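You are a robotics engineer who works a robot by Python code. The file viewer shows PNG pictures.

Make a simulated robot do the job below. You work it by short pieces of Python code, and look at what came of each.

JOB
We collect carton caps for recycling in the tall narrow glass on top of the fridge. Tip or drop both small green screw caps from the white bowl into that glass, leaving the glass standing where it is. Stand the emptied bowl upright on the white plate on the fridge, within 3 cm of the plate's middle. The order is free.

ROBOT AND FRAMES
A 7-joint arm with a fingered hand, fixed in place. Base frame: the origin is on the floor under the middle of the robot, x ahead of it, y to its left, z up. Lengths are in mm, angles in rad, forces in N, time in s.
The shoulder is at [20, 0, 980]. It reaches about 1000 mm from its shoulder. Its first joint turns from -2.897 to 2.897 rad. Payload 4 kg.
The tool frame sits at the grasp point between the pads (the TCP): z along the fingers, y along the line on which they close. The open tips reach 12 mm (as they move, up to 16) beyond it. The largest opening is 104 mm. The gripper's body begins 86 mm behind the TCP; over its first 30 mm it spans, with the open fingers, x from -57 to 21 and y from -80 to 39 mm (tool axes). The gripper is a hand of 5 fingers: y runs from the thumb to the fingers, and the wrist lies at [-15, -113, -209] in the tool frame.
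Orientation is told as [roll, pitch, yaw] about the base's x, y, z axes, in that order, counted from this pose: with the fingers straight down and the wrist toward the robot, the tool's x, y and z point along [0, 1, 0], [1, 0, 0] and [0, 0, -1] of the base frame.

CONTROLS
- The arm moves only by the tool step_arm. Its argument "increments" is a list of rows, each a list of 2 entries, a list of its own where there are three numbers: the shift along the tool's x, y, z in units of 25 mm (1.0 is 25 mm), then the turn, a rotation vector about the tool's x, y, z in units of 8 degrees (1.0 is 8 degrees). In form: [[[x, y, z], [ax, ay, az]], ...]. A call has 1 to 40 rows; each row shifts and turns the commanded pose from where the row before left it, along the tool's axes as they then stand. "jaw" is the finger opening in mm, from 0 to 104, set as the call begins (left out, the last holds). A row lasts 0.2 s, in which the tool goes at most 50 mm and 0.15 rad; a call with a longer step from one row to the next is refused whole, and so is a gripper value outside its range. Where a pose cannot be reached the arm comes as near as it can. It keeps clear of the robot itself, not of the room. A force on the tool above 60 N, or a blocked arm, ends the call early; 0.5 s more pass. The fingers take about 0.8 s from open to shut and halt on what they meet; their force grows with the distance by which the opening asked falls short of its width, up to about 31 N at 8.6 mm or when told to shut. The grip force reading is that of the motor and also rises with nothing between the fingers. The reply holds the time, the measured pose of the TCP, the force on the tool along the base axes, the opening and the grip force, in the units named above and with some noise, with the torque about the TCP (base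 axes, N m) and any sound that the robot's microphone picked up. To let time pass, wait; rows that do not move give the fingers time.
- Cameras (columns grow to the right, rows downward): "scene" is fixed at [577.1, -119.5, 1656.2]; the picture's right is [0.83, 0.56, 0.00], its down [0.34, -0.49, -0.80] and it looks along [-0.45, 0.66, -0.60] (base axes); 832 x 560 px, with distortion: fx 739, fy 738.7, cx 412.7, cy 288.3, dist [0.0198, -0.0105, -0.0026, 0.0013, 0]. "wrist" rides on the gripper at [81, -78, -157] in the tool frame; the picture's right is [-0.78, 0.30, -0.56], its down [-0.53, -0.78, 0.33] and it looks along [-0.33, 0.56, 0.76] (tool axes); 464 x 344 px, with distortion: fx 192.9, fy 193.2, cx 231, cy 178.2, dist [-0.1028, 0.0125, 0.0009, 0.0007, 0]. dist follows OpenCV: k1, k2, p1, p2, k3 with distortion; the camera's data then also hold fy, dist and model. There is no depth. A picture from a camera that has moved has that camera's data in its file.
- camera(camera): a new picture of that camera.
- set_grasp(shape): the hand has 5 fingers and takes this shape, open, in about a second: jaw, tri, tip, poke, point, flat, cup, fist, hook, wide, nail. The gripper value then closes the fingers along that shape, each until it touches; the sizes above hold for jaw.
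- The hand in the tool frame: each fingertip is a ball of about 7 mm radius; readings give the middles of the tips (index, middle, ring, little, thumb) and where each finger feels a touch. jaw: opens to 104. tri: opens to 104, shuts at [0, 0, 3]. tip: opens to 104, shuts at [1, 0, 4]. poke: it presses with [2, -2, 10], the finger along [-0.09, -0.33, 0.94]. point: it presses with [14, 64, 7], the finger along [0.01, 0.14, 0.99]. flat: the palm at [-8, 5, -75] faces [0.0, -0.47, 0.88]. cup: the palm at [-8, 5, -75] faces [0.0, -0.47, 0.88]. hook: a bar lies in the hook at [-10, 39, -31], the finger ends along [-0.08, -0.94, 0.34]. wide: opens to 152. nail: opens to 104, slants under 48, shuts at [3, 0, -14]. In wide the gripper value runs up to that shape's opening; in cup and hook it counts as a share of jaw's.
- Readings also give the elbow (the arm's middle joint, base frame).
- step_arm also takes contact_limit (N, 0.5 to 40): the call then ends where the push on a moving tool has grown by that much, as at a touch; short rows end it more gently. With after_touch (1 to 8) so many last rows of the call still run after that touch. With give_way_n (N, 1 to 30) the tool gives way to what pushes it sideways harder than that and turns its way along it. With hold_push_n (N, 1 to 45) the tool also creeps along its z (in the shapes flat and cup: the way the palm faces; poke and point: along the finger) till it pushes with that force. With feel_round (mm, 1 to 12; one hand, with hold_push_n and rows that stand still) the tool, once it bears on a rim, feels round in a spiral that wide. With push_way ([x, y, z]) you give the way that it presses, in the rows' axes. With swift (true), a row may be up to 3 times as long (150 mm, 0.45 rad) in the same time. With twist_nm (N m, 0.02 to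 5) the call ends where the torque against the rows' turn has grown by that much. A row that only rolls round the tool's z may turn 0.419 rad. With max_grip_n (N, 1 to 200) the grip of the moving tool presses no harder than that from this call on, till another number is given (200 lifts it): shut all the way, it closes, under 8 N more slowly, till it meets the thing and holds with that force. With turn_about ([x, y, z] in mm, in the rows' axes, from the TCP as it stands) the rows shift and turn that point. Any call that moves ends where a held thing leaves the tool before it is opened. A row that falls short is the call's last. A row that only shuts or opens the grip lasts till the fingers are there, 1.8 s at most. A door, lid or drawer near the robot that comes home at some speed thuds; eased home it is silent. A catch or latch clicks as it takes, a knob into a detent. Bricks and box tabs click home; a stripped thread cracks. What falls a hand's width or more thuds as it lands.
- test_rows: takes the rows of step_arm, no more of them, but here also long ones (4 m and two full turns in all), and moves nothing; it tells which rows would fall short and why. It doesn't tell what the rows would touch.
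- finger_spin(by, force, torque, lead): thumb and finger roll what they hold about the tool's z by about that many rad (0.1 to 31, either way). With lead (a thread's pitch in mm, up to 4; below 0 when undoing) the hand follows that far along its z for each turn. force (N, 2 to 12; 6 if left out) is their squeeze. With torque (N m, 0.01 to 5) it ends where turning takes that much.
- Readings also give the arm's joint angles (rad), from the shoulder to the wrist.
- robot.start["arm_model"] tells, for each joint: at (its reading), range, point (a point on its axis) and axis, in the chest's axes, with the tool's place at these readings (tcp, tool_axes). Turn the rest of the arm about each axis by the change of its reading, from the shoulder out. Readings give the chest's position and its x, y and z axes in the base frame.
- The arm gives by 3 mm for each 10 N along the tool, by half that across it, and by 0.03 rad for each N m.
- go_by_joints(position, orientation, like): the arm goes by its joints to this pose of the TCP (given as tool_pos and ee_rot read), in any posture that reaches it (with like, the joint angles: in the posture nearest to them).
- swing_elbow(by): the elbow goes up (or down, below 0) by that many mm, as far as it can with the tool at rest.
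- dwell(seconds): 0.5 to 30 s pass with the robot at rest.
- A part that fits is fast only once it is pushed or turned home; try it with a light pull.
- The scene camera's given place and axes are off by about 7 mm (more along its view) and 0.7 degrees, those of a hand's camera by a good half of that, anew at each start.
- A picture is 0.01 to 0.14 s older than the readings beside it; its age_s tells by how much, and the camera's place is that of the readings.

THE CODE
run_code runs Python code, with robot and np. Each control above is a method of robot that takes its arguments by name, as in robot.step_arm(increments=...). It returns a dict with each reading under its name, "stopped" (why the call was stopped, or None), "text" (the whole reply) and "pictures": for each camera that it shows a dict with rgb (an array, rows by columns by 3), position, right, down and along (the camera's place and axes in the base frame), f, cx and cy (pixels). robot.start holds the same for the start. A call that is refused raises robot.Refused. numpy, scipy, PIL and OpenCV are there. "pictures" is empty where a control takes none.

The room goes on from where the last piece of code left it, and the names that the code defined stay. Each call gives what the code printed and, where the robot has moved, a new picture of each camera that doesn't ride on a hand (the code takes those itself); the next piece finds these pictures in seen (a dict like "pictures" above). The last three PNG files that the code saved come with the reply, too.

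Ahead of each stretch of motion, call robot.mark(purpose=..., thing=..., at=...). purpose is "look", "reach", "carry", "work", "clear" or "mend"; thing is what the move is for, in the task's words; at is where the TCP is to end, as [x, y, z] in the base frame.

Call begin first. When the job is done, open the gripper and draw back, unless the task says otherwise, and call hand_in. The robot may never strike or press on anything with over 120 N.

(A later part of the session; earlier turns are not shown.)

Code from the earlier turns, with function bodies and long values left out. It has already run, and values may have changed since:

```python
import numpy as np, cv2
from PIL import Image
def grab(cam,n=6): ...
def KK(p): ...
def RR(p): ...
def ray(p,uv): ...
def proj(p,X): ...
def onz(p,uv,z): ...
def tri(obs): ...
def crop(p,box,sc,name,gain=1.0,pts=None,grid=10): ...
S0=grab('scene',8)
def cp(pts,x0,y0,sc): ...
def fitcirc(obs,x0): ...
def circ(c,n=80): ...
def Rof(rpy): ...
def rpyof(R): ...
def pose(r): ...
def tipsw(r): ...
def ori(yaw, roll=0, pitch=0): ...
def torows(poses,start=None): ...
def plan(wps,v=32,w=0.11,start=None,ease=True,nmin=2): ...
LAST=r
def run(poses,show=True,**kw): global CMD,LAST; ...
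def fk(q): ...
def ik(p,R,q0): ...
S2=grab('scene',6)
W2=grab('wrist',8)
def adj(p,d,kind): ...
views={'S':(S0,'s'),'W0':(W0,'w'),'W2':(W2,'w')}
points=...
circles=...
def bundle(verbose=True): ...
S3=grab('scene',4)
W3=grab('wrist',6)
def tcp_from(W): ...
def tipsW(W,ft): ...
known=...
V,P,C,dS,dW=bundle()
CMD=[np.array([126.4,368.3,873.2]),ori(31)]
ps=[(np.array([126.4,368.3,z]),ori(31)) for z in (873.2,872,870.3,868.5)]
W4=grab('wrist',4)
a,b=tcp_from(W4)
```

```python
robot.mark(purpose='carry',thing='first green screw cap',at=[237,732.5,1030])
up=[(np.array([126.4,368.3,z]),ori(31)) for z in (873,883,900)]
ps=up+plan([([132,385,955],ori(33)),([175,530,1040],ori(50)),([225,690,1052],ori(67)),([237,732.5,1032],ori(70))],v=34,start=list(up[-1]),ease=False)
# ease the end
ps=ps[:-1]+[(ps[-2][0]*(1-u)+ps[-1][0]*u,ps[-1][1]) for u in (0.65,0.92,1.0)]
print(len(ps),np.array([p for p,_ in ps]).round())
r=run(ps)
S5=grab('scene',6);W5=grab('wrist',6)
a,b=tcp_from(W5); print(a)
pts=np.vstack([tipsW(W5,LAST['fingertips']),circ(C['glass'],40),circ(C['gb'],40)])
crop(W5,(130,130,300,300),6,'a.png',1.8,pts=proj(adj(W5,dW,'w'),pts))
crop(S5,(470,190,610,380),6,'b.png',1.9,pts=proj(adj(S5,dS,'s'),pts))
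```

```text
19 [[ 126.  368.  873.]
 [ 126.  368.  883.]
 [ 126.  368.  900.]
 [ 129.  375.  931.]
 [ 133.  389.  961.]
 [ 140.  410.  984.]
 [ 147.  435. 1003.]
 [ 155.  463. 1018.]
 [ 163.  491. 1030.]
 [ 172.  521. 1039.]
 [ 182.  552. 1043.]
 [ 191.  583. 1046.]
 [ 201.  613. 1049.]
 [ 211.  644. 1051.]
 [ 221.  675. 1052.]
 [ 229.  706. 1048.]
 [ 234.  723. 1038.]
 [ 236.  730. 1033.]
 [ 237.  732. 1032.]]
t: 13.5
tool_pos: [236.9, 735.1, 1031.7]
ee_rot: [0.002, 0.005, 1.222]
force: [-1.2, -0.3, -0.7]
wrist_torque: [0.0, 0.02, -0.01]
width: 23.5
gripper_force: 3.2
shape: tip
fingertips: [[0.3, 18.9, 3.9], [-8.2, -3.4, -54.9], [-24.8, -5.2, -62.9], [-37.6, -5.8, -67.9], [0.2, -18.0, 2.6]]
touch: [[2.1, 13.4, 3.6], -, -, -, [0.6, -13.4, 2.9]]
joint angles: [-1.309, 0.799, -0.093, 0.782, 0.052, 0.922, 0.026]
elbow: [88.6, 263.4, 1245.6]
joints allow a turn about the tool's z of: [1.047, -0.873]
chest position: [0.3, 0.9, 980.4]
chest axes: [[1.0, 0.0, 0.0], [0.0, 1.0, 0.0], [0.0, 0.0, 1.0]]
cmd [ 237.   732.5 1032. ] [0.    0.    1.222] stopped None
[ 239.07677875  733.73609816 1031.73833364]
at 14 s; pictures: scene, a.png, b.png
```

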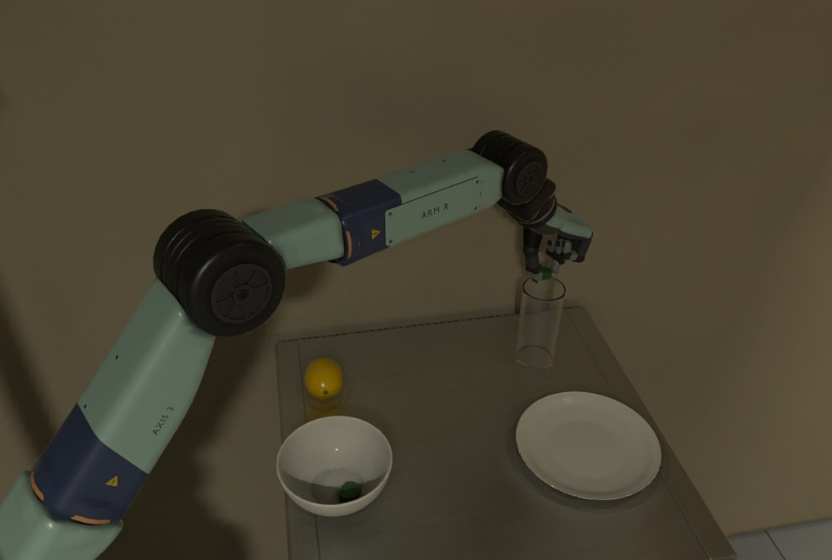

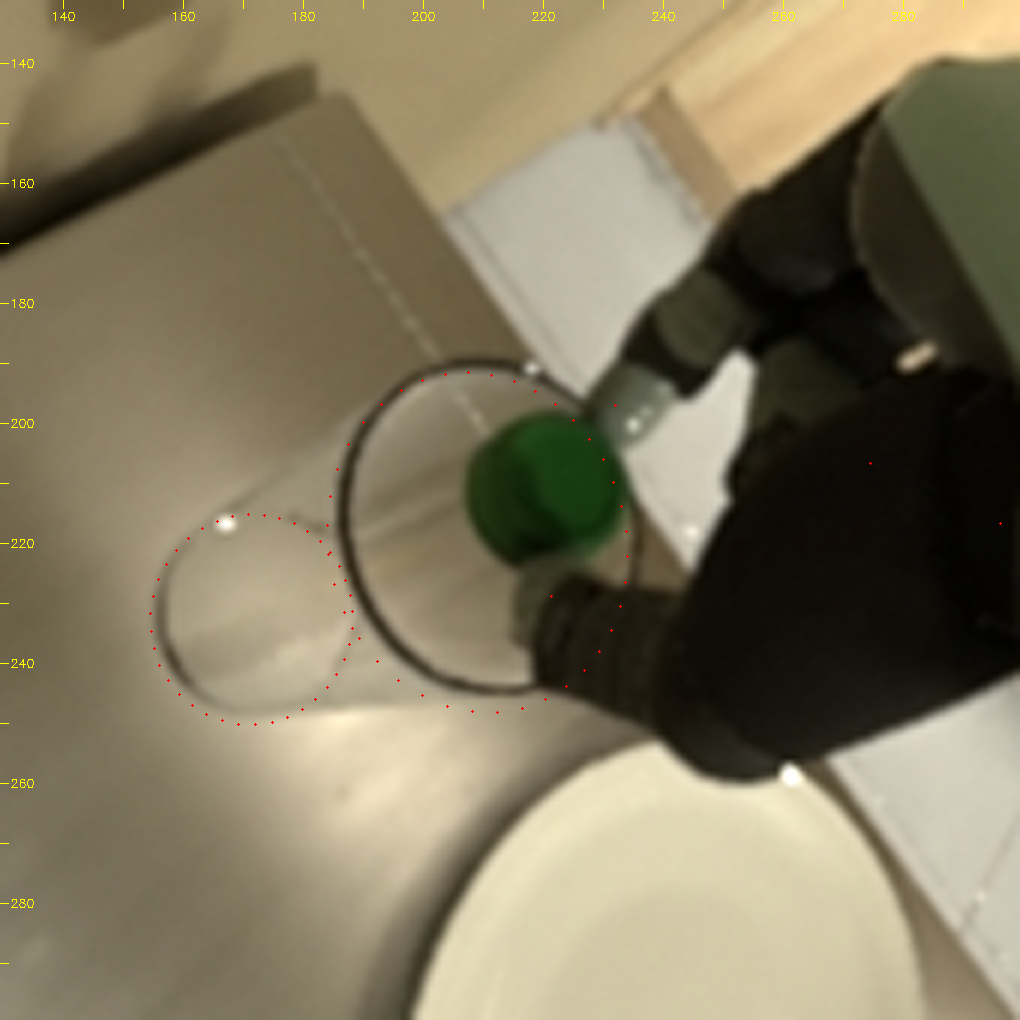

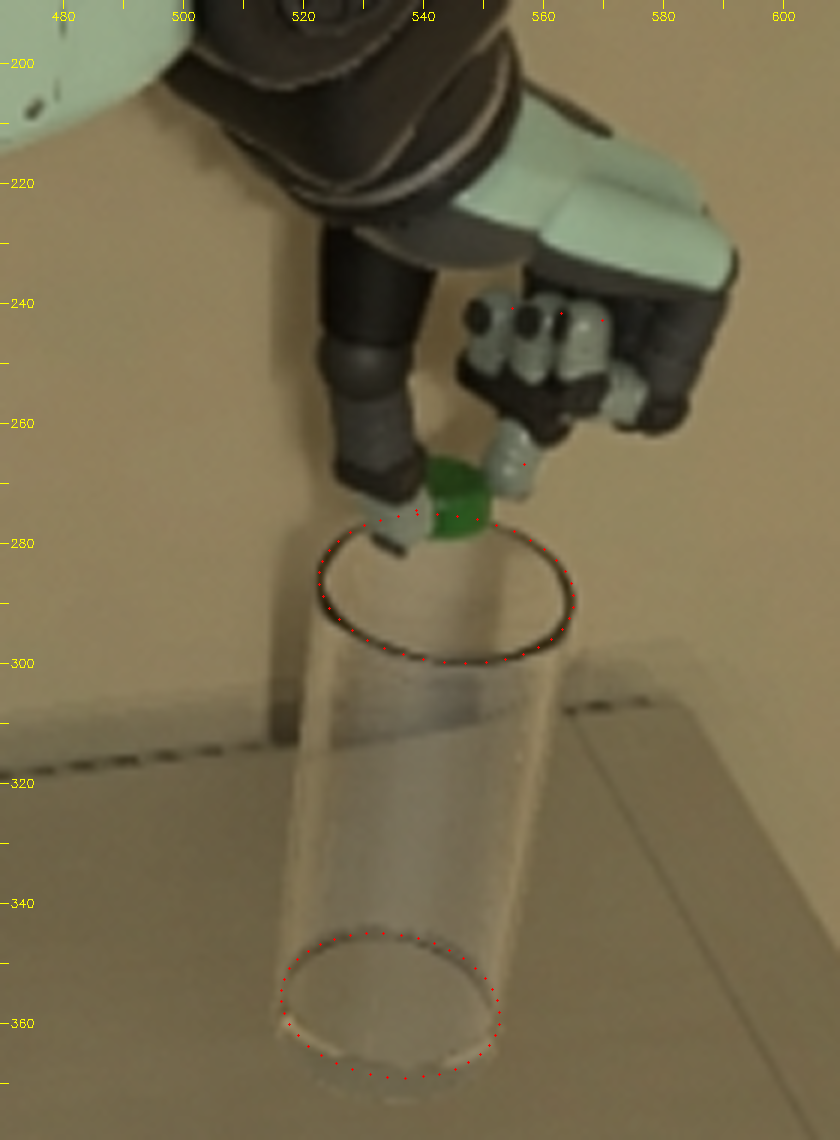

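```python
views['W5']=(W5,'w')
gW5=cp([(475,361),(400,385),(358,440),(343,520),(365,605),(425,668),(500,691),(638,540),(560,388)],130,130,6)
gbW5=cp([(160,610),(172,560),(175,670),(210,700),(260,516),(255,712)],130,130,6)
circles['glass'][0].append(('W5',gW5)); circles['gb'][0].append(('W5',gbW5))
points['k2'].append(('W5',(186.5,144.5)))
T5=tipsW(W5,LAST['fingertips'])
known+=[('S',T5[0],(554.7,267.2),1.5),('S',T5[4],(536,275),1.5)]
V,P,C,dS,dW=bundle()
cap,e=tri([(V['S'],(545,272.5)),(V['W5'],(219.8,210.8))]); a,b=tcp_from(W5); print(cap,e,b.T@(cap-a))
print(onz(V['W5'],(219.8,210.8),1025.5))
```

```text
rms 0.8583400609353613 cam [-2.7528e+00 -1.4325e+00 -3.1643e+00  4.6000e-03  3.9000e-03 -8.0000e-04
  1.6929e+00  2.9783e+00  3.2530e-01  1.3000e-03 -3.6000e-03 -0.0000e+00]
c1 [127.1 367.9 867.1] [0.8 0.7 1.2]
c2 [158.  350.  866.8] [1.  0.9 1.2]
lem [ 28.1 462.2 883.7] [0.8 0.9 1.6]
k1 [-143.   535.2  846. ] [2.2 2.3 2.7]
k2 [246.4 918.  845.8] [2.  3.  2.8]
k3 [607.3 553.5 845.9] [2.  2.8 2.7]
bowl [136.9 350.2 916.4  74. ] [0.8 0.6 1.  0.3]
glass [238.9 735.5 997.4  31.4] [1.  1.  1.2 0.3]
gb [238.8 735.2 857.1  29.2] [1.  1.1 1.7 0.4]
plate [384.1 606.3 866.9 100.4] [1.1 1.3 1.5 0.4]
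[ 235.32047776  737.16686204 1021.43989357] [np.float64(1.4772591493655876), np.float64(1.4772591493655622)] [ 4.68458188  1.98196885 10.29875225]
[ 231.66989375  734.82730312 1025.5       ]
at 14 s; pictures: none, as the robot has not moved
```

```python
robot.mark(purpose='carry',thing='first green screw cap',at=[239.5,733.5,1016])
ps=plan([([239.5,733.5,1016],ori(70))],v=6,ease=False)
r=run(ps)
robot.mark(purpose='clear',thing='first green screw cap',at=[239.5,733.5,1016])
r=run([tuple(CMD)],jaw=40)
S6=grab('scene',4);W6=grab('wrist',4)
crop(W6,(130,130,300,300),5,'a.png',1.8)
crop(S6,(470,190,610,380),5,'b.png',1.9)
```

```text
t: 14.6
tool_pos: [238.6, 733.2, 1017.7]
ee_rot: [0.002, 0.003, 1.222]
force: [-0.1, -0.5, -0.2]
wrist_torque: [0.0, 0.02, 0.01]
width: 23.5
gripper_force: 4.1
shape: tip
fingertips: [[0.3, 18.9, 3.9], [-8.2, -3.4, -54.9], [-24.8, -5.2, -62.9], [-37.6, -5.8, -67.9], [0.2, -18.0, 2.6]]
touch: [[1.6, 12.6, 3.9], -, -, -, [1.1, -12.4, 2.4]]
joint angles: [-1.307, 0.801, -0.091, 0.82, 0.052, 0.88, 0.024]
elbow: [88.6, 263.4, 1245.6]
joints allow a turn about the tool's z of: [1.047, -0.873]
chest position: [0.3, 0.9, 980.4]
chest axes: [[1.0, 0.0, 0.0], [0.0, 1.0, 0.0], [0.0, 0.0, 1.0]]
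cmd [ 239.5  733.5 1016. ] [0.    0.    1.222] stopped None
t: 16.3
tool_pos: [238.8, 733.1, 1017.3]
ee_rot: [0.002, 0.003, 1.222]
force: [-0.3, 0.6, -0.1]
mean force: [-0.11, 0.08, 0.18]
wrist_torque: [0.0, 0.01, 0.01]
width: 39.9
gripper_force: 0.0
shape: tip
fingertips: [[-0.1, 27.4, 4.3], [-8.5, -3.9, -49.2], [-25.5, -5.8, -55.9], [-36.5, -8.0, -61.8], [0.0, -28.3, 3.2]]
joint angles: [-1.306, 0.801, -0.091, 0.822, 0.052, 0.878, 0.024]
elbow: [88.6, 263.4, 1245.6]
joints allow a turn about the tool's z of: [1.047, -0.873]
chest position: [0.3, 0.9, 980.4]
chest axes: [[1.0, 0.0, 0.0], [0.0, 1.0, 0.0], [0.0, 0.0, 1.0]]
heard: thud
cmd [ 239.5  733.5 1016. ] [0.    0.    1.222] stopped None
at 16 s; pictures: scene, a.png, b.png
```

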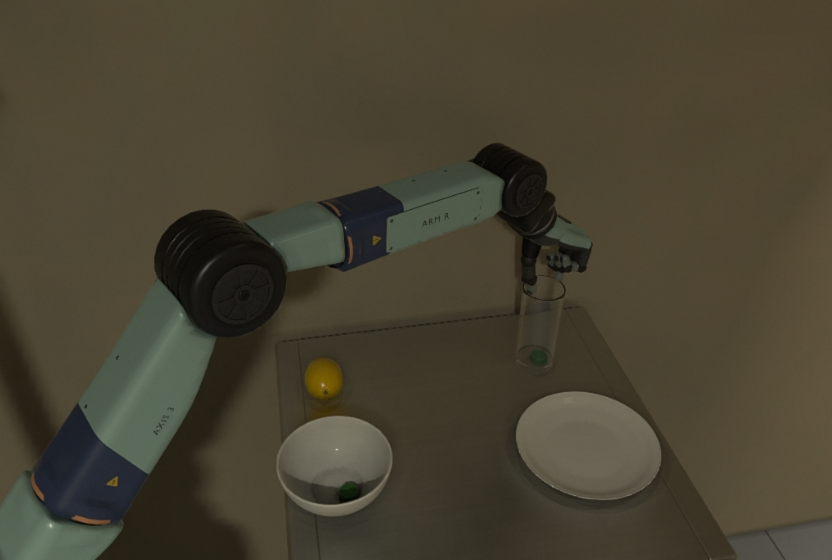

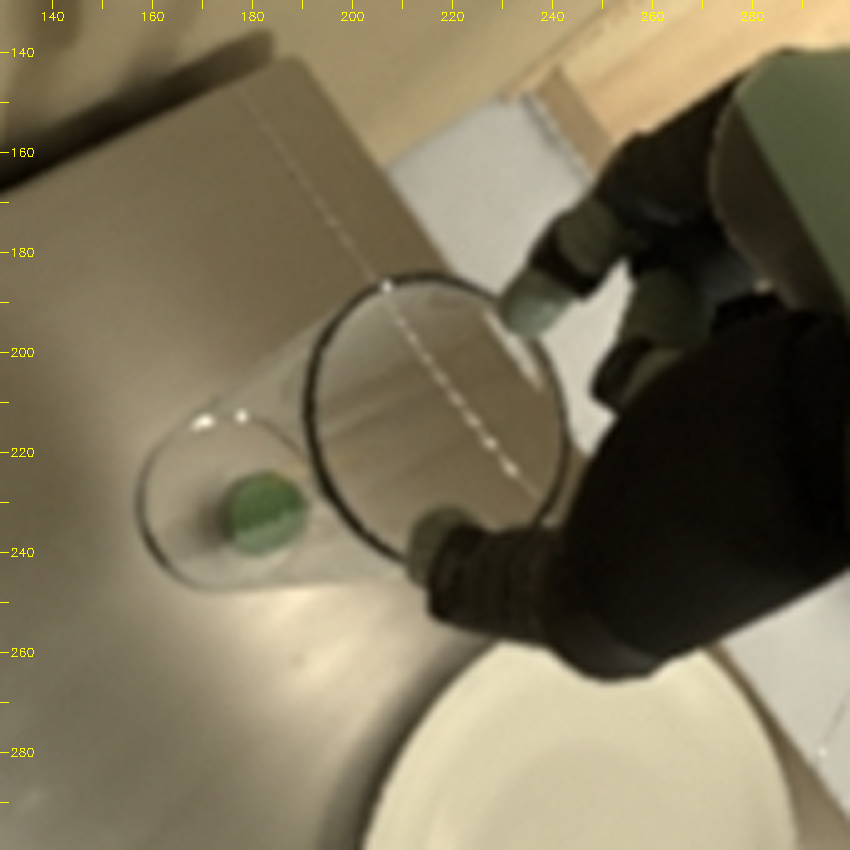

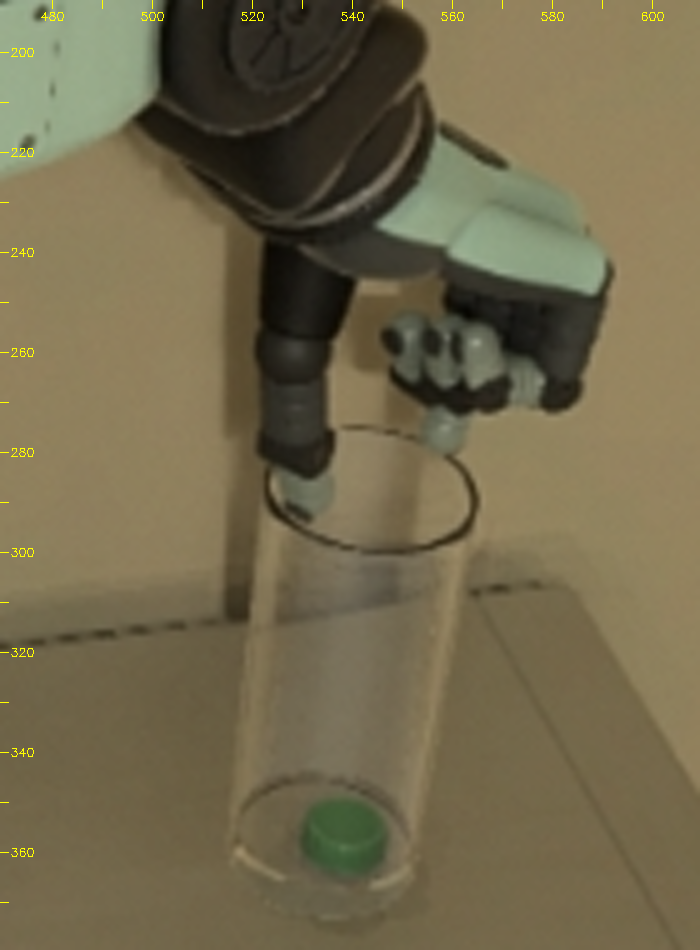

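```python
def toolcam(S,W):
    q=adj(S,dS,'s'); a,b=tcp_from(W); q=dict(q); q['position']=b.T@(q['position']-a)
    for k in('right','down','along'): q[k]=b.T@q[k]
    return q
t2,t3,t5,t6=toolcam(S2,W2),toolcam(S3,W3),toolcam(S5,W5),toolcam(S6,W6)
print('little PIP',tri([(t2,(341.5,442)),(t3,(342.4,473)),(t5,(579.5,257.3)),(t6,(581,267.3))]))
print('little MCP',tri([(t2,(343.5,420.5)),(t6,(584,246))]))
print('little DIP',tri([(t2,(326,436)),(t6,(567.5,268))]))
print('thumb IP',tri([(t2,(305.5,429.5)),(t6,(528.5,278.5))]))
print('thumb MCP',tri([(t2,(299,409)),(t6,(528,260))]))
# has anything moved?
d=np.abs(S6['rgb']-S0['rgb']).mean(2)
Image.fromarray(np.clip(d[250:540,260:680]*8,0,255).astype(np.uint8)).resize((1260,870)).save('d.png')
crop(S6,(265,400,405,530),7,'b.png',2.2,pts=proj(V['S'],np.vstack([circ(C['bowl']),circ([*P['c2'],12],30)])))
# bowl outer profile from the scene silhouette
sil=cp([(150,745),(230,775),(330,803),(470,816),(600,795),(700,750),(790,660),(850,560)],265,400,7)
bc=C['bowl']
for z in (900,890,880,870,860):
    Q=onz(V['S'],sil,z); print(z,np.hypot(Q[:,0]-bc[0],Q[:,1]-bc[1]).round(1))
```

```text
little PIP (array([-47.58454   ,  15.4462833 , -41.57378158]), [np.float64(1.3900335535910056), np.float64(1.1330066153141705), np.float64(2.4087567550142013), np.float64(2.316585724159969)])
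little MCP (array([-45.61718953,  20.0299623 , -75.27436581]), [np.float64(0.18320745043955639), np.float64(0.1832074504396171)])
little DIP (array([-42.15519054,  -2.9652573 , -44.62146015]), [np.float64(0.5216574887526001), np.float64(0.5216574887525836)])
thumb IP (array([ -2.39758402, -35.51147507, -14.61466162]), [np.float64(2.3221962384398016), np.float64(2.322196238439734)])
thumb MCP (array([ -1.52287843, -40.94955555, -49.57147673]), [np.float64(1.594792211714528), np.float64(1.5947922117143742)])
900 [83.2 79.7 77.9 77.5 77.3 76.3 72.4 70.9]
890 [79.2 74.3 71.3 70.1 69.9 69.7 67.4 68.5]
880 [75.7 69.4 64.9 62.7 62.6 63.3 63.1 66.9]
870 [72.8 65.  58.9 55.3 55.4 57.2 59.4 66.3]
860 [70.8 61.3 53.2 48.  48.3 51.5 56.7 66.7]
at 16 s; pictures: d.png, b.png
```

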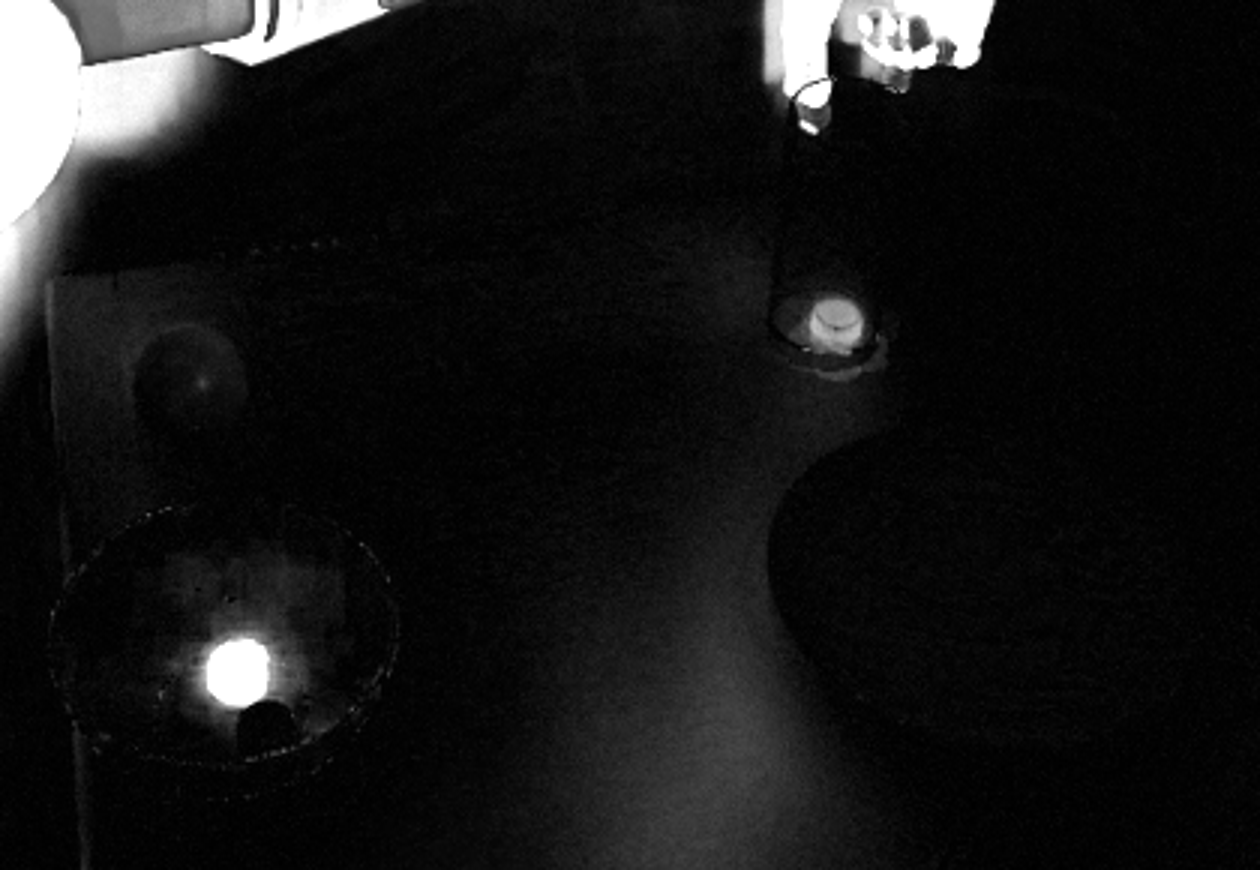

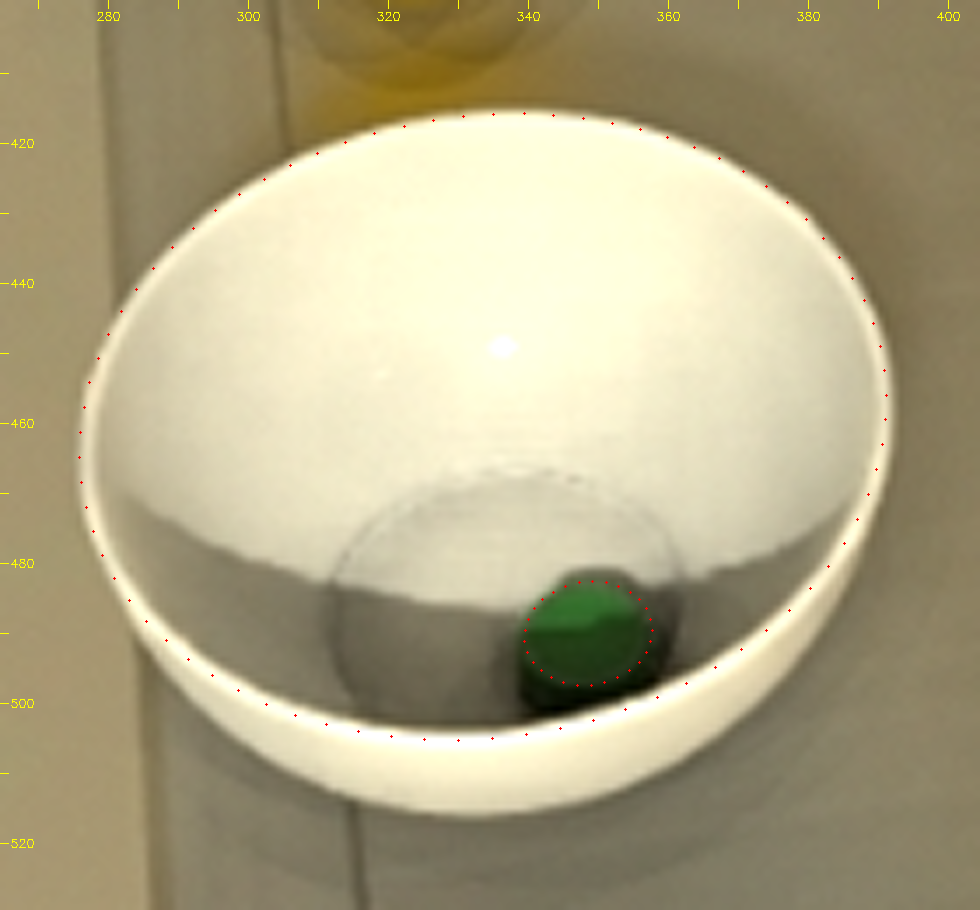

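```python
O2=ori(88,20)
robot.mark(purpose='reach',thing='second green screw cap',at=[156.4,350,881])
ps=plan([([232,705,1040],ori(71,1)),([190,520,1030],ori(79,10)),([160,375,975],ori(86,18)),([156.4,350,915],O2)],v=36,ease=False)
ps=[(CMD[0]+[0,-1,6],CMD[1])]+ps+[(np.array([156.4,350,z]),O2) for z in (896,885,881)]
print(len(ps),np.array([p for p,_ in ps]).round())
print(robot.test_rows(increments=torows(ps))['text'])
r=run(ps,jaw=35)
S7=grab('scene',4);W7=grab('wrist',6)
a,b=tcp_from(W7); print(a,rpyof(b))
T7=tipsW(W7,LAST['fingertips']);print(T7)
pts=np.vstack([T7,circ(C['bowl']),circ([*P['c2'],12],30)])
crop(W7,(160,130,310,300),6,'a.png',2.0,pts=proj(adj(W7,dW,'w'),pts))
crop(S7,(265,400,405,530),7,'b.png',1.8,pts=proj(adj(S7,dS,'s'),pts))
```

```text
17 [[ 240.  732. 1022.]
 [ 233.  709. 1039.]
 [ 225.  675. 1040.]
 [ 217.  641. 1038.]
 [ 209.  607. 1037.]
 [ 201.  573. 1034.]
 [ 194.  538. 1032.]
 [ 187.  504. 1028.]
 [ 179.  471. 1021.]
 [ 172.  438. 1011.]
 [ 166.  407.  997.]
 [ 160.  378.  978.]
 [ 158.  360.  949.]
 [ 156.  350.  915.]
 [ 156.  350.  896.]
 [ 156.  350.  885.]
 [ 156.  350.  881.]]
every row is in reach
fingertips at the last pose, as now bent (base frame): [[159.0, 377.0, 878.0], [147.0, 347.0, 929.0], [161.0, 344.0, 943.0], [170.0, 342.0, 952.0], [157.0, 322.0, 879.0]]
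t: 20.2
tool_pos: [156.0, 350.1, 880.3]
ee_rot: [-0.349, 0.0, 1.533]
force: [-0.4, -0.2, -0.3]
wrist_torque: [0.02, 0.01, 0.04]
width: 36.6
gripper_force: 0.1
shape: tip
fingertips: [[-0.2, 24.4, 3.9], [-8.5, -3.9, -49.2], [-24.7, -7.2, -54.9], [-36.1, -7.9, -61.5], [0.0, -26.9, 3.0]]
joint angles: [-1.03, -0.028, 0.236, 2.412, -1.164, 0.108, 0.742]
elbow: [14.9, -6.5, 1360.1]
joints allow a turn about the tool's z of: [0.0, 0.0]
chest position: [0.3, 0.9, 980.4]
chest axes: [[1.0, 0.0, 0.0], [0.0, 1.0, 0.0], [0.0, 0.0, 1.0]]
cmd [156.4 350.  881. ] [-0.349  0.     1.536] stopped None
[157.67334388 349.6574044  880.29817323] [-0.34643434  0.00431869  1.5316975 ]
[[160.13768762 373.96387603 876.59244159]
 [148.82519462 346.31306887 929.47769818]
 [161.99000506 342.54252995 940.35385571]
 [170.43957681 341.55502433 950.43550091]
 [157.63924671 322.72621928 877.59260386]]
at 20 s; pictures: scene, a.png, b.png
```

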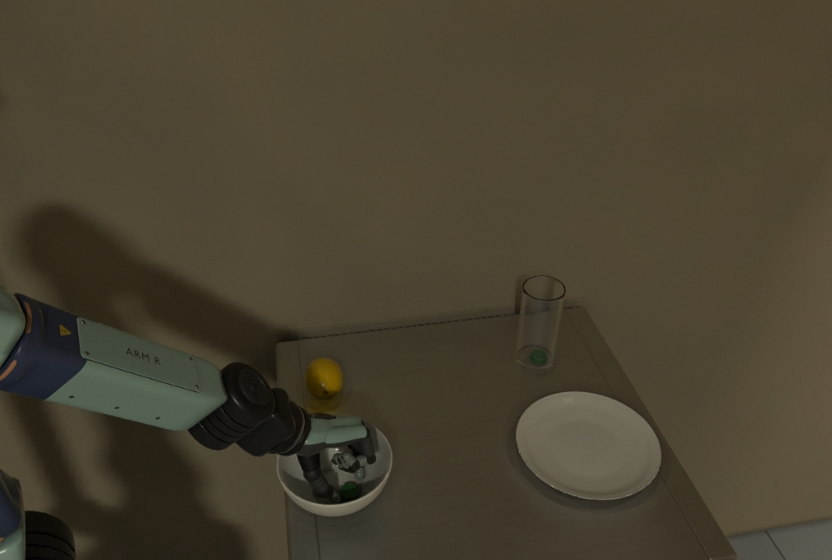

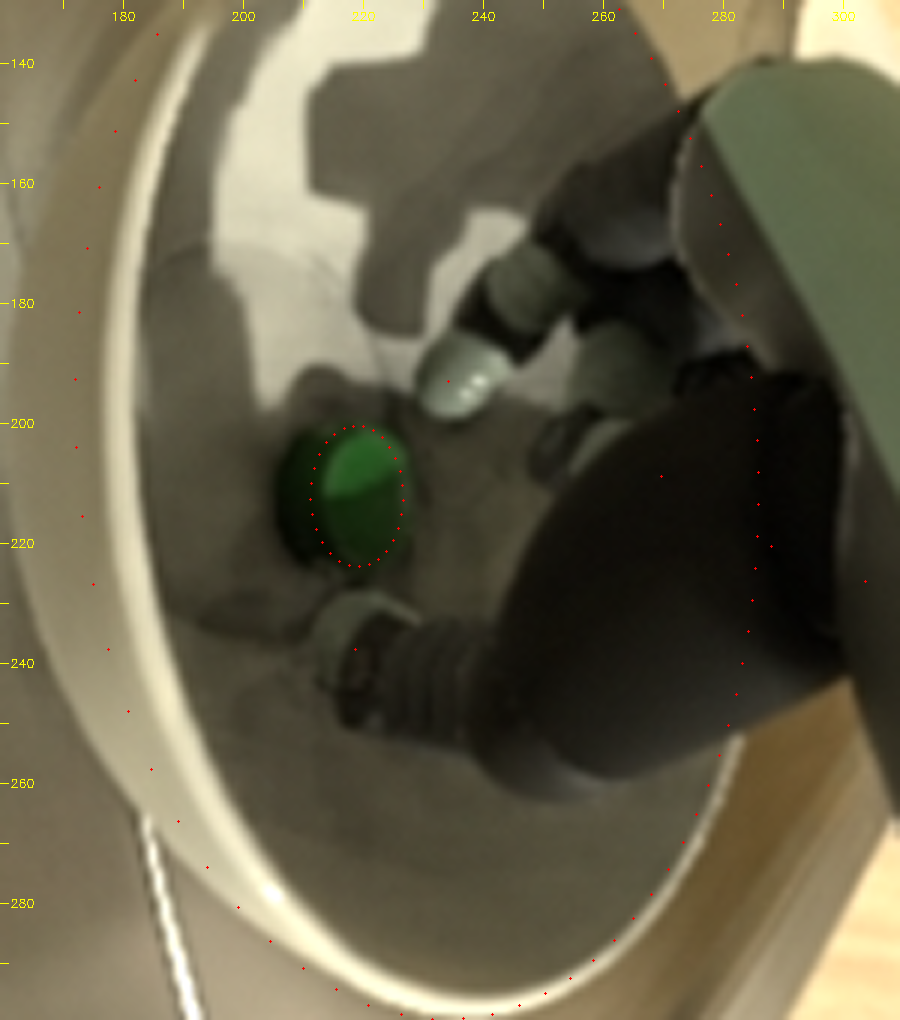

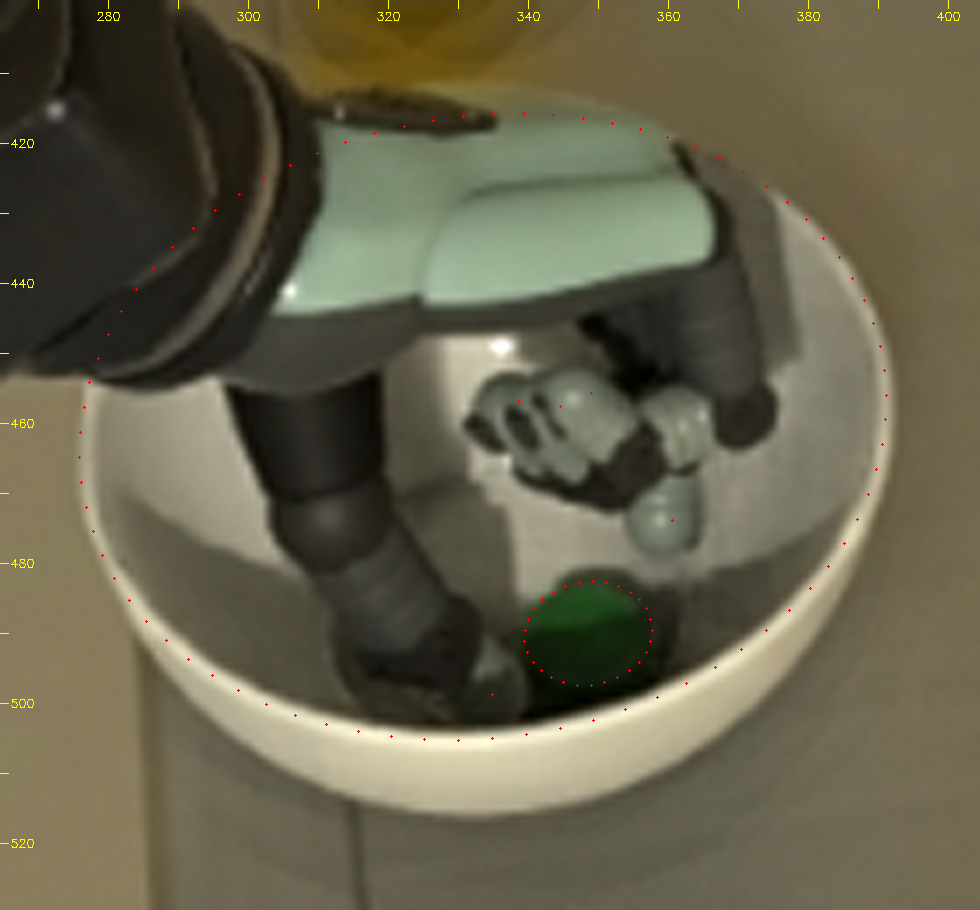

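```python
views['W7']=(W7,'w')
points['c2'].append(('W7',(220.6,212.1)))
bW7=cp([(195,45),(140,190),(119,400),(135,600),(190,780),(275,895),(370,975),(470,1005),(580,985),(680,890),(735,760)],160,130,6)
circles['bowl'][0].append(('W7',bW7))
known+=[('S',T7[0],(359,473.3),1.5),('W7',T7[0],(235,193),1.2)]
V,P,C,dS,dW=bundle()
for k in('c1','c2'):
    for v,uv in points[k]: print(k,v,(proj(V[v],P[k])[0]-uv).round(1))
for v,X,uv,sg in known: print(v,(proj(V[v],X)[0]-uv).round(1))
print('mid of tips',(T7[0]+T7[4])/2)
pts=np.vstack([T7,circ(C['bowl']),circ([*P['c2'],12],30)])
crop(W7,(160,130,310,300),6,'a.png',2.0,pts=proj(V['W7'],pts))
```

```text
rms 0.9189789454065239 cam [-2.4553e+00 -2.1634e+00 -1.7986e+00  4.3000e-03  3.5000e-03 -2.0000e-03
  8.1630e-01  2.8006e+00 -5.1090e-01  2.4000e-03 -1.5000e-03 -9.0000e-04]
c1 [127.2 368.3 867.4] [0.8 0.6 1.1]
c2 [157.9 350.3 866.9] [0.8 0.7 1.1]
lem [ 28.3 462.3 884.3] [0.7 0.9 1.5]
k1 [-142.7  535.   847.1] [2.1 2.3 2.6]
k2 [245.8 917.6 846.9] [2.  3.  2.7]
k3 [606.6 554.  847. ] [1.9 2.8 2.6]
bowl [137.2 350.8 917.5  73.8] [0.7 0.6 0.9 0.3]
glass [238.3 735.5 997.9  31.4] [0.9 0.9 1.2 0.3]
gb [238.3 735.3 857.9  29.1] [0.9 1.  1.6 0.4]
plate [383.6 606.5 868.1 100.2] [1.  1.2 1.4 0.4]
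c1 S [0.1 0.2]
c1 W0 [ 0.4 -0.1]
c1 W2 [0.  0.2]
c1 W3 [-0.4 -0.1]
c2 S [ 0.2 -0.1]
c2 W0 [1.  0.2]
c2 W2 [-0.4  0.6]
c2 W7 [ 0.8 -0.1]
S [-1.   0.5]
S [-0.6  0.7]
S [0.4 0.6]
S [ 0.5 -1.4]
S [-2.5 -0.9]
S [-0.7  0.3]
W2 [-0.8  1. ]
W2 [-0.2 -0.2]
W0 [0.3 1.3]
W0 [-0.1  0.2]
W3 [0.8 0.5]
W3 [2.4 0.6]
S [1.3 1. ]
S [0.5 0.4]
S [1.3 0.2]
S [1.3 1.1]
W7 [1.  0.3]
mid of tips [158.88846716 348.34504766 877.09252272]
at 20 s; pictures: a.png
```

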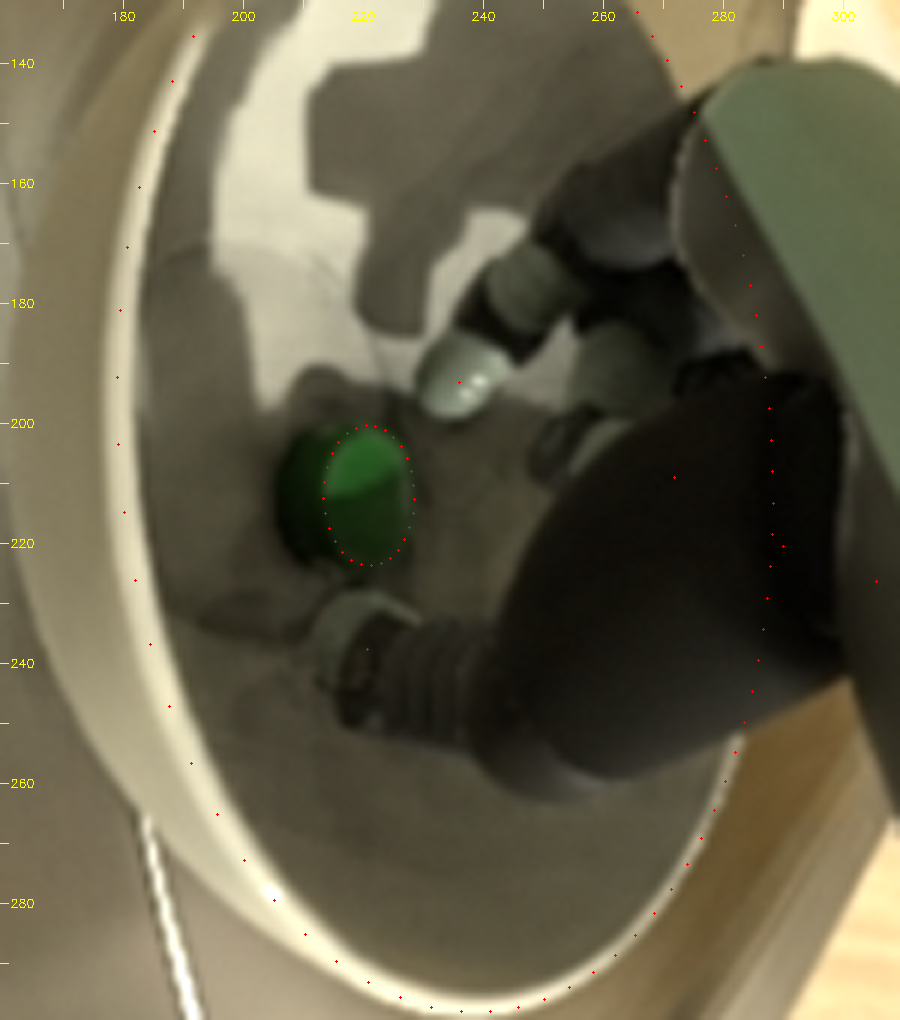

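```python
robot.mark(purpose='reach',thing='second green screw cap',at=[156.2,351.2,868.3])
ps=[(np.array([156.2,351.2,z]),O2) for z in (877.5,874,871,868.3)]
r=run(ps,jaw=29.5,contact_limit=4)
W8=grab('wrist',4); S8=grab('scene',4)
a,b=tcp_from(W8); print(a)
T8=tipsW(W8,LAST['fingertips']);print((T8[0]+T8[4])/2)
pts=np.vstack([T8,circ([*P['c2'],12],30)])
crop(W8,(170,150,300,280),7,'a.png',2.5,pts=proj(adj(W8,dW,'w'),pts))
crop(S8,(300,440,385,520),10,'b.png',2.5,pts=proj(adj(S8,dS,'s'),pts))
```

```text
t: 21.9
tool_pos: [156.2, 352.5, 870.8]
ee_rot: [-0.349, -0.002, 1.533]
force: [0.1, -1.0, 3.6]
wrist_torque: [-0.02, 0.01, 0.0]
width: 28.7
gripper_force: 6.5
shape: tip
fingertips: [[1.2, 18.7, 3.3], [-8.6, -2.8, -57.5], [-25.2, -7.3, -64.0], [-35.7, -6.7, -69.3], [0.5, -19.5, 2.4]]
touch: [[-0.1, 13.0, 2.5], -, -, -, [-0.1, -12.7, 2.2]]
joint angles: [-1.021, 0.01, 0.25, 2.417, -1.6, 0.11, 1.176]
elbow: [21.3, 3.0, 1357.8]
joints allow a turn about the tool's z of: [4.189, 0.0]
chest position: [0.3, 0.8, 980.4]
chest axes: [[1.0, 0.0, 0.0], [0.0, 1.0, 0.0001], [0.0, -0.0001, 1.0]]
stopped in row 4: the force on the tool changed by as much as was asked; the commanded pose now lies on the row's line, as far along as the tool got
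cmd [156.2 352.5 870.8] [-0.349 -0.002  1.533] stopped stopped in row 4: the force on the tool changed by as much as was asked; the commanded pose now lies on the row's line, as far along as the tool got
[156.83556574 351.52547545 870.93898819]
[156.98772688 351.11631465 867.97007687]
at 22 s; pictures: scene, a.png, b.png
```

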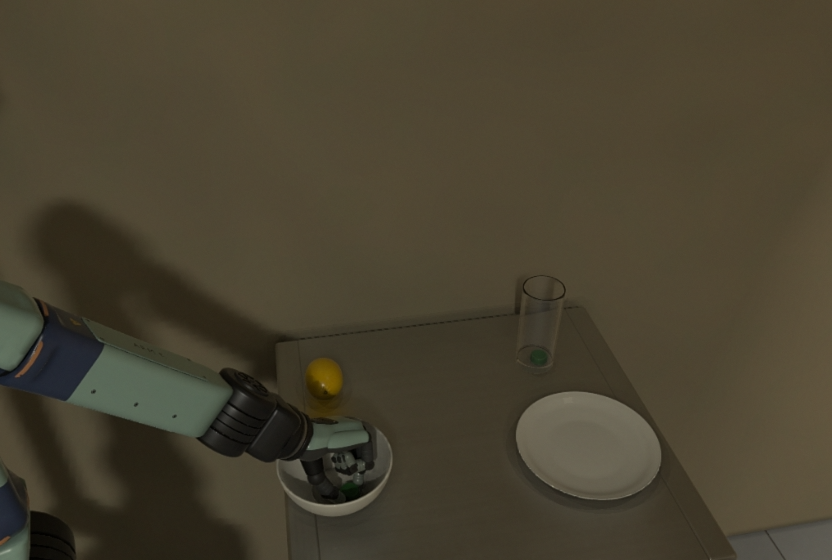

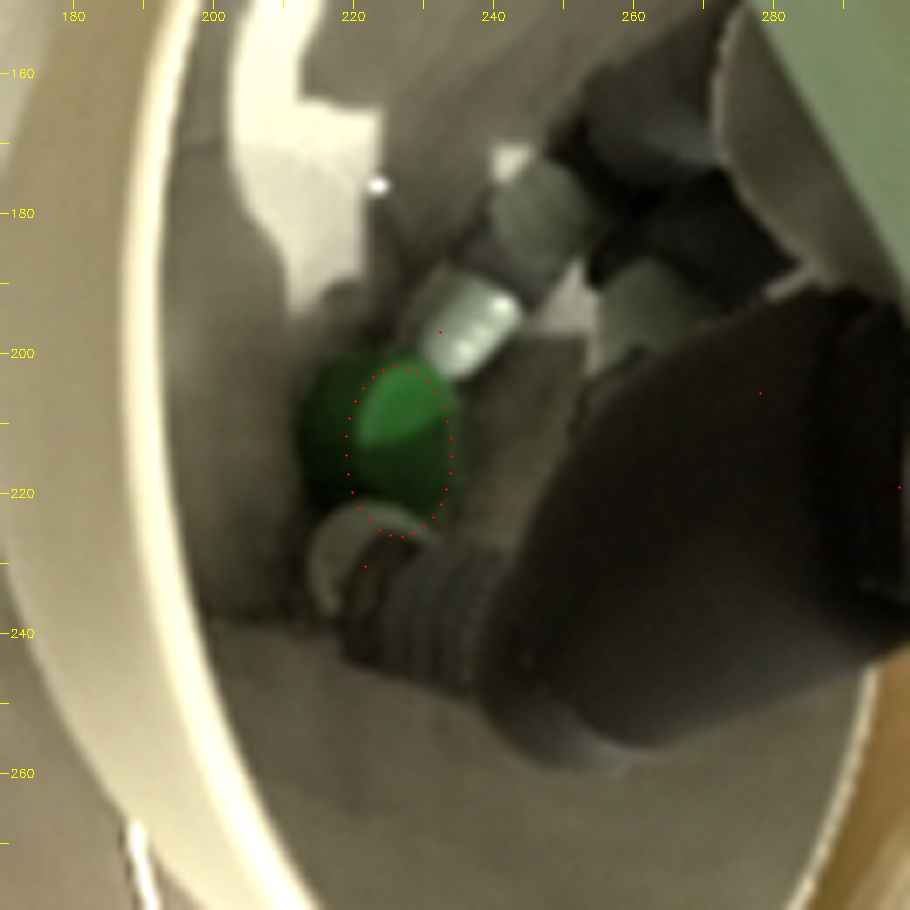

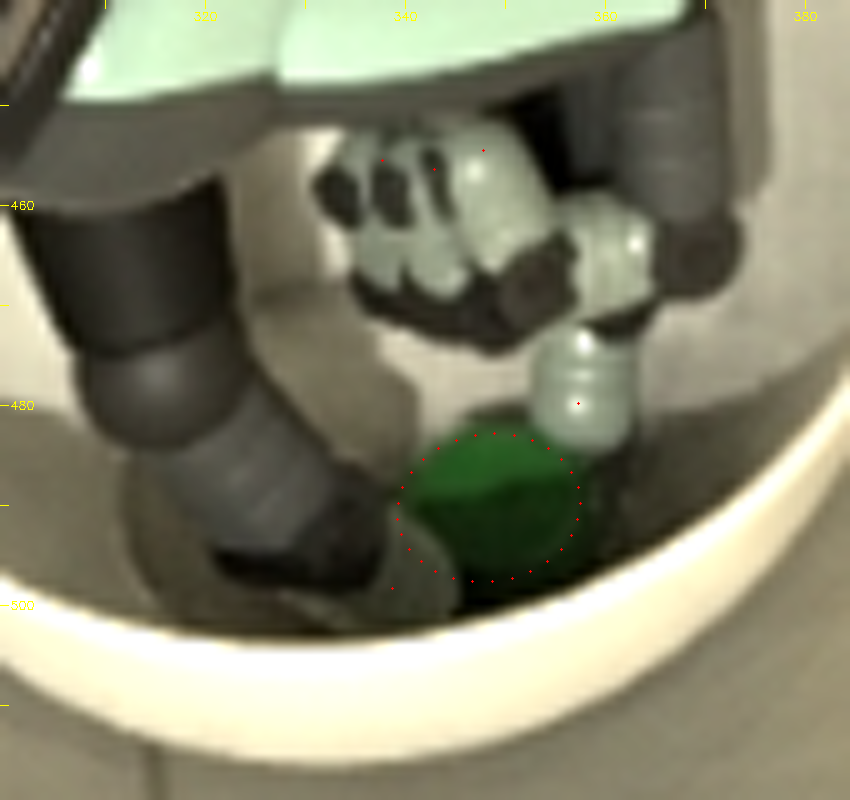

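```python
CMD=[np.array([156.2,351.2,870.8]),O2]
robot.mark(purpose='reach',thing='second green screw cap',at=[156.4,351.0,867.6])
ps=[(np.array([156.2,351.2,870.6]),O2),(np.array([156.3,351.1,869]),O2),(np.array([156.4,351.0,867.6]),O2),(np.array([156.4,351.0,867.6]),O2),(np.array([156.4,351.0,867.6]),O2)]
r=run(ps,max_grip_n=1.5)
W8=grab('wrist',4); S8=grab('scene',4)
a,b=tcp_from(W8); print(a)
T8=tipsW(W8,LAST['fingertips']);print((T8[0]+T8[4])/2)
pts=np.vstack([T8,circ([*P['c2'],12],30)])
crop(W8,(170,150,300,280),7,'a.png',2.5,pts=proj(adj(W8,dW,'w'),pts))
```

```text
t: 23.2
tool_pos: [156.2, 352.7, 869.1]
ee_rot: [-0.35, 0.001, 1.532]
force: [-3.8, -0.7, 21.4]
mean force: [-4.15, -2.13, 23.79]
wrist_torque: [-0.08, 0.01, -0.12]
width: 29.0
gripper_force: 1.6
shape: tip
fingertips: [[-0.2, 20.1, 2.9], [-7.3, -4.6, -49.6], [-24.7, -6.1, -57.9], [-36.2, -7.7, -63.5], [-1.4, -20.1, 3.0]]
touch: [[1.8, 21.2, 11.6], -, -, -, [1.8, -22.6, 11.4]]
joint angles: [-1.025, 0.016, 0.253, 2.419, -1.639, 0.117, 1.222]
elbow: [22.7, 4.9, 1361.3]
joints allow a turn about the tool's z of: [4.189, 0.0]
chest position: [0.1, 0.7, 980.4]
chest axes: [[1.0, 0.0, 0.0002], [0.0, 1.0, 0.0003], [-0.0002, -0.0003, 1.0]]
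cmd [156.4 351.  867.6] [-0.349  0.     1.536] stopped None
[155.74641784 351.36294432 869.99141991]
[157.50483703 351.2882878  867.49244245]
at 23 s; pictures: scene, a.png
```

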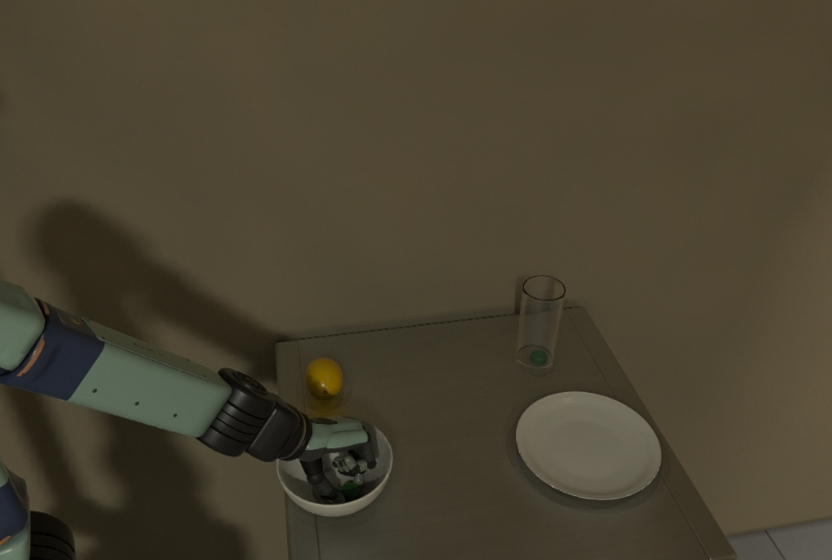

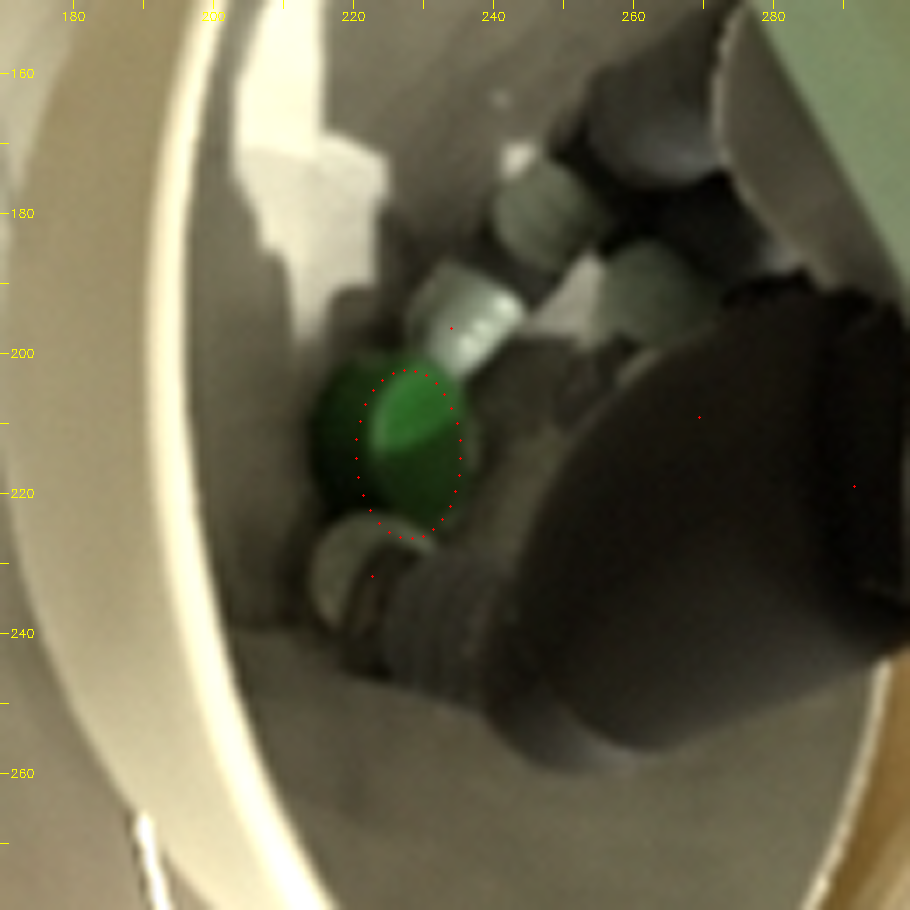

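```python
robot.mark(purpose='reach',thing='second green screw cap',at=[156.4,351.0,869.6])
ps=[(np.array([156.4,351.0,869.6]),O2)]*4
r=run(ps,jaw=0,max_grip_n=8)
W8=grab('wrist',4)
a,b=tcp_from(W8); print(a)
T8=tipsW(W8,LAST['fingertips']);print((T8[0]+T8[4])/2)
pts=np.vstack([T8,circ([*P['c2'],12],30)])
crop(W8,(170,150,300,280),7,'a.png',2.5,pts=proj(adj(W8,dW,'w'),pts))
```

```text
t: 24.4
tool_pos: [156.4, 352.6, 870.1]
ee_rot: [-0.349, -0.002, 1.534]
force: [-0.9, 0.3, 5.1]
mean force: [-0.73, 0.59, 6.11]
wrist_torque: [0.0, -0.01, 0.01]
width: 24.0
gripper_force: 7.8
shape: tip
fingertips: [[-0.2, 20.2, 4.5], [-8.2, -3.9, -56.4], [-24.0, -4.9, -64.0], [-35.6, -6.3, -67.9], [-0.5, -17.2, 3.6]]
touch: [[1.3, 16.7, 6.0], -, -, -, [0.7, -13.6, 4.4]]
joint angles: [-1.021, 0.01, 0.25, 2.423, -1.658, 0.108, 1.236]
elbow: [24.3, 1.8, 1361.8]
joints allow a turn about the tool's z of: [4.189, 0.0]
chest position: [0.2, 0.9, 980.4]
chest axes: [[1.0, 0.0, 0.0001], [0.0, 1.0, 0.0], [-0.0001, 0.0, 1.0]]
cmd [156.4 351.  869.6] [-0.349  0.     1.536] stopped None
[157.54761761 351.20025459 869.97866979]
[159.31752764 352.64447192 866.29673351]
at 24 s; pictures: scene, a.png
```

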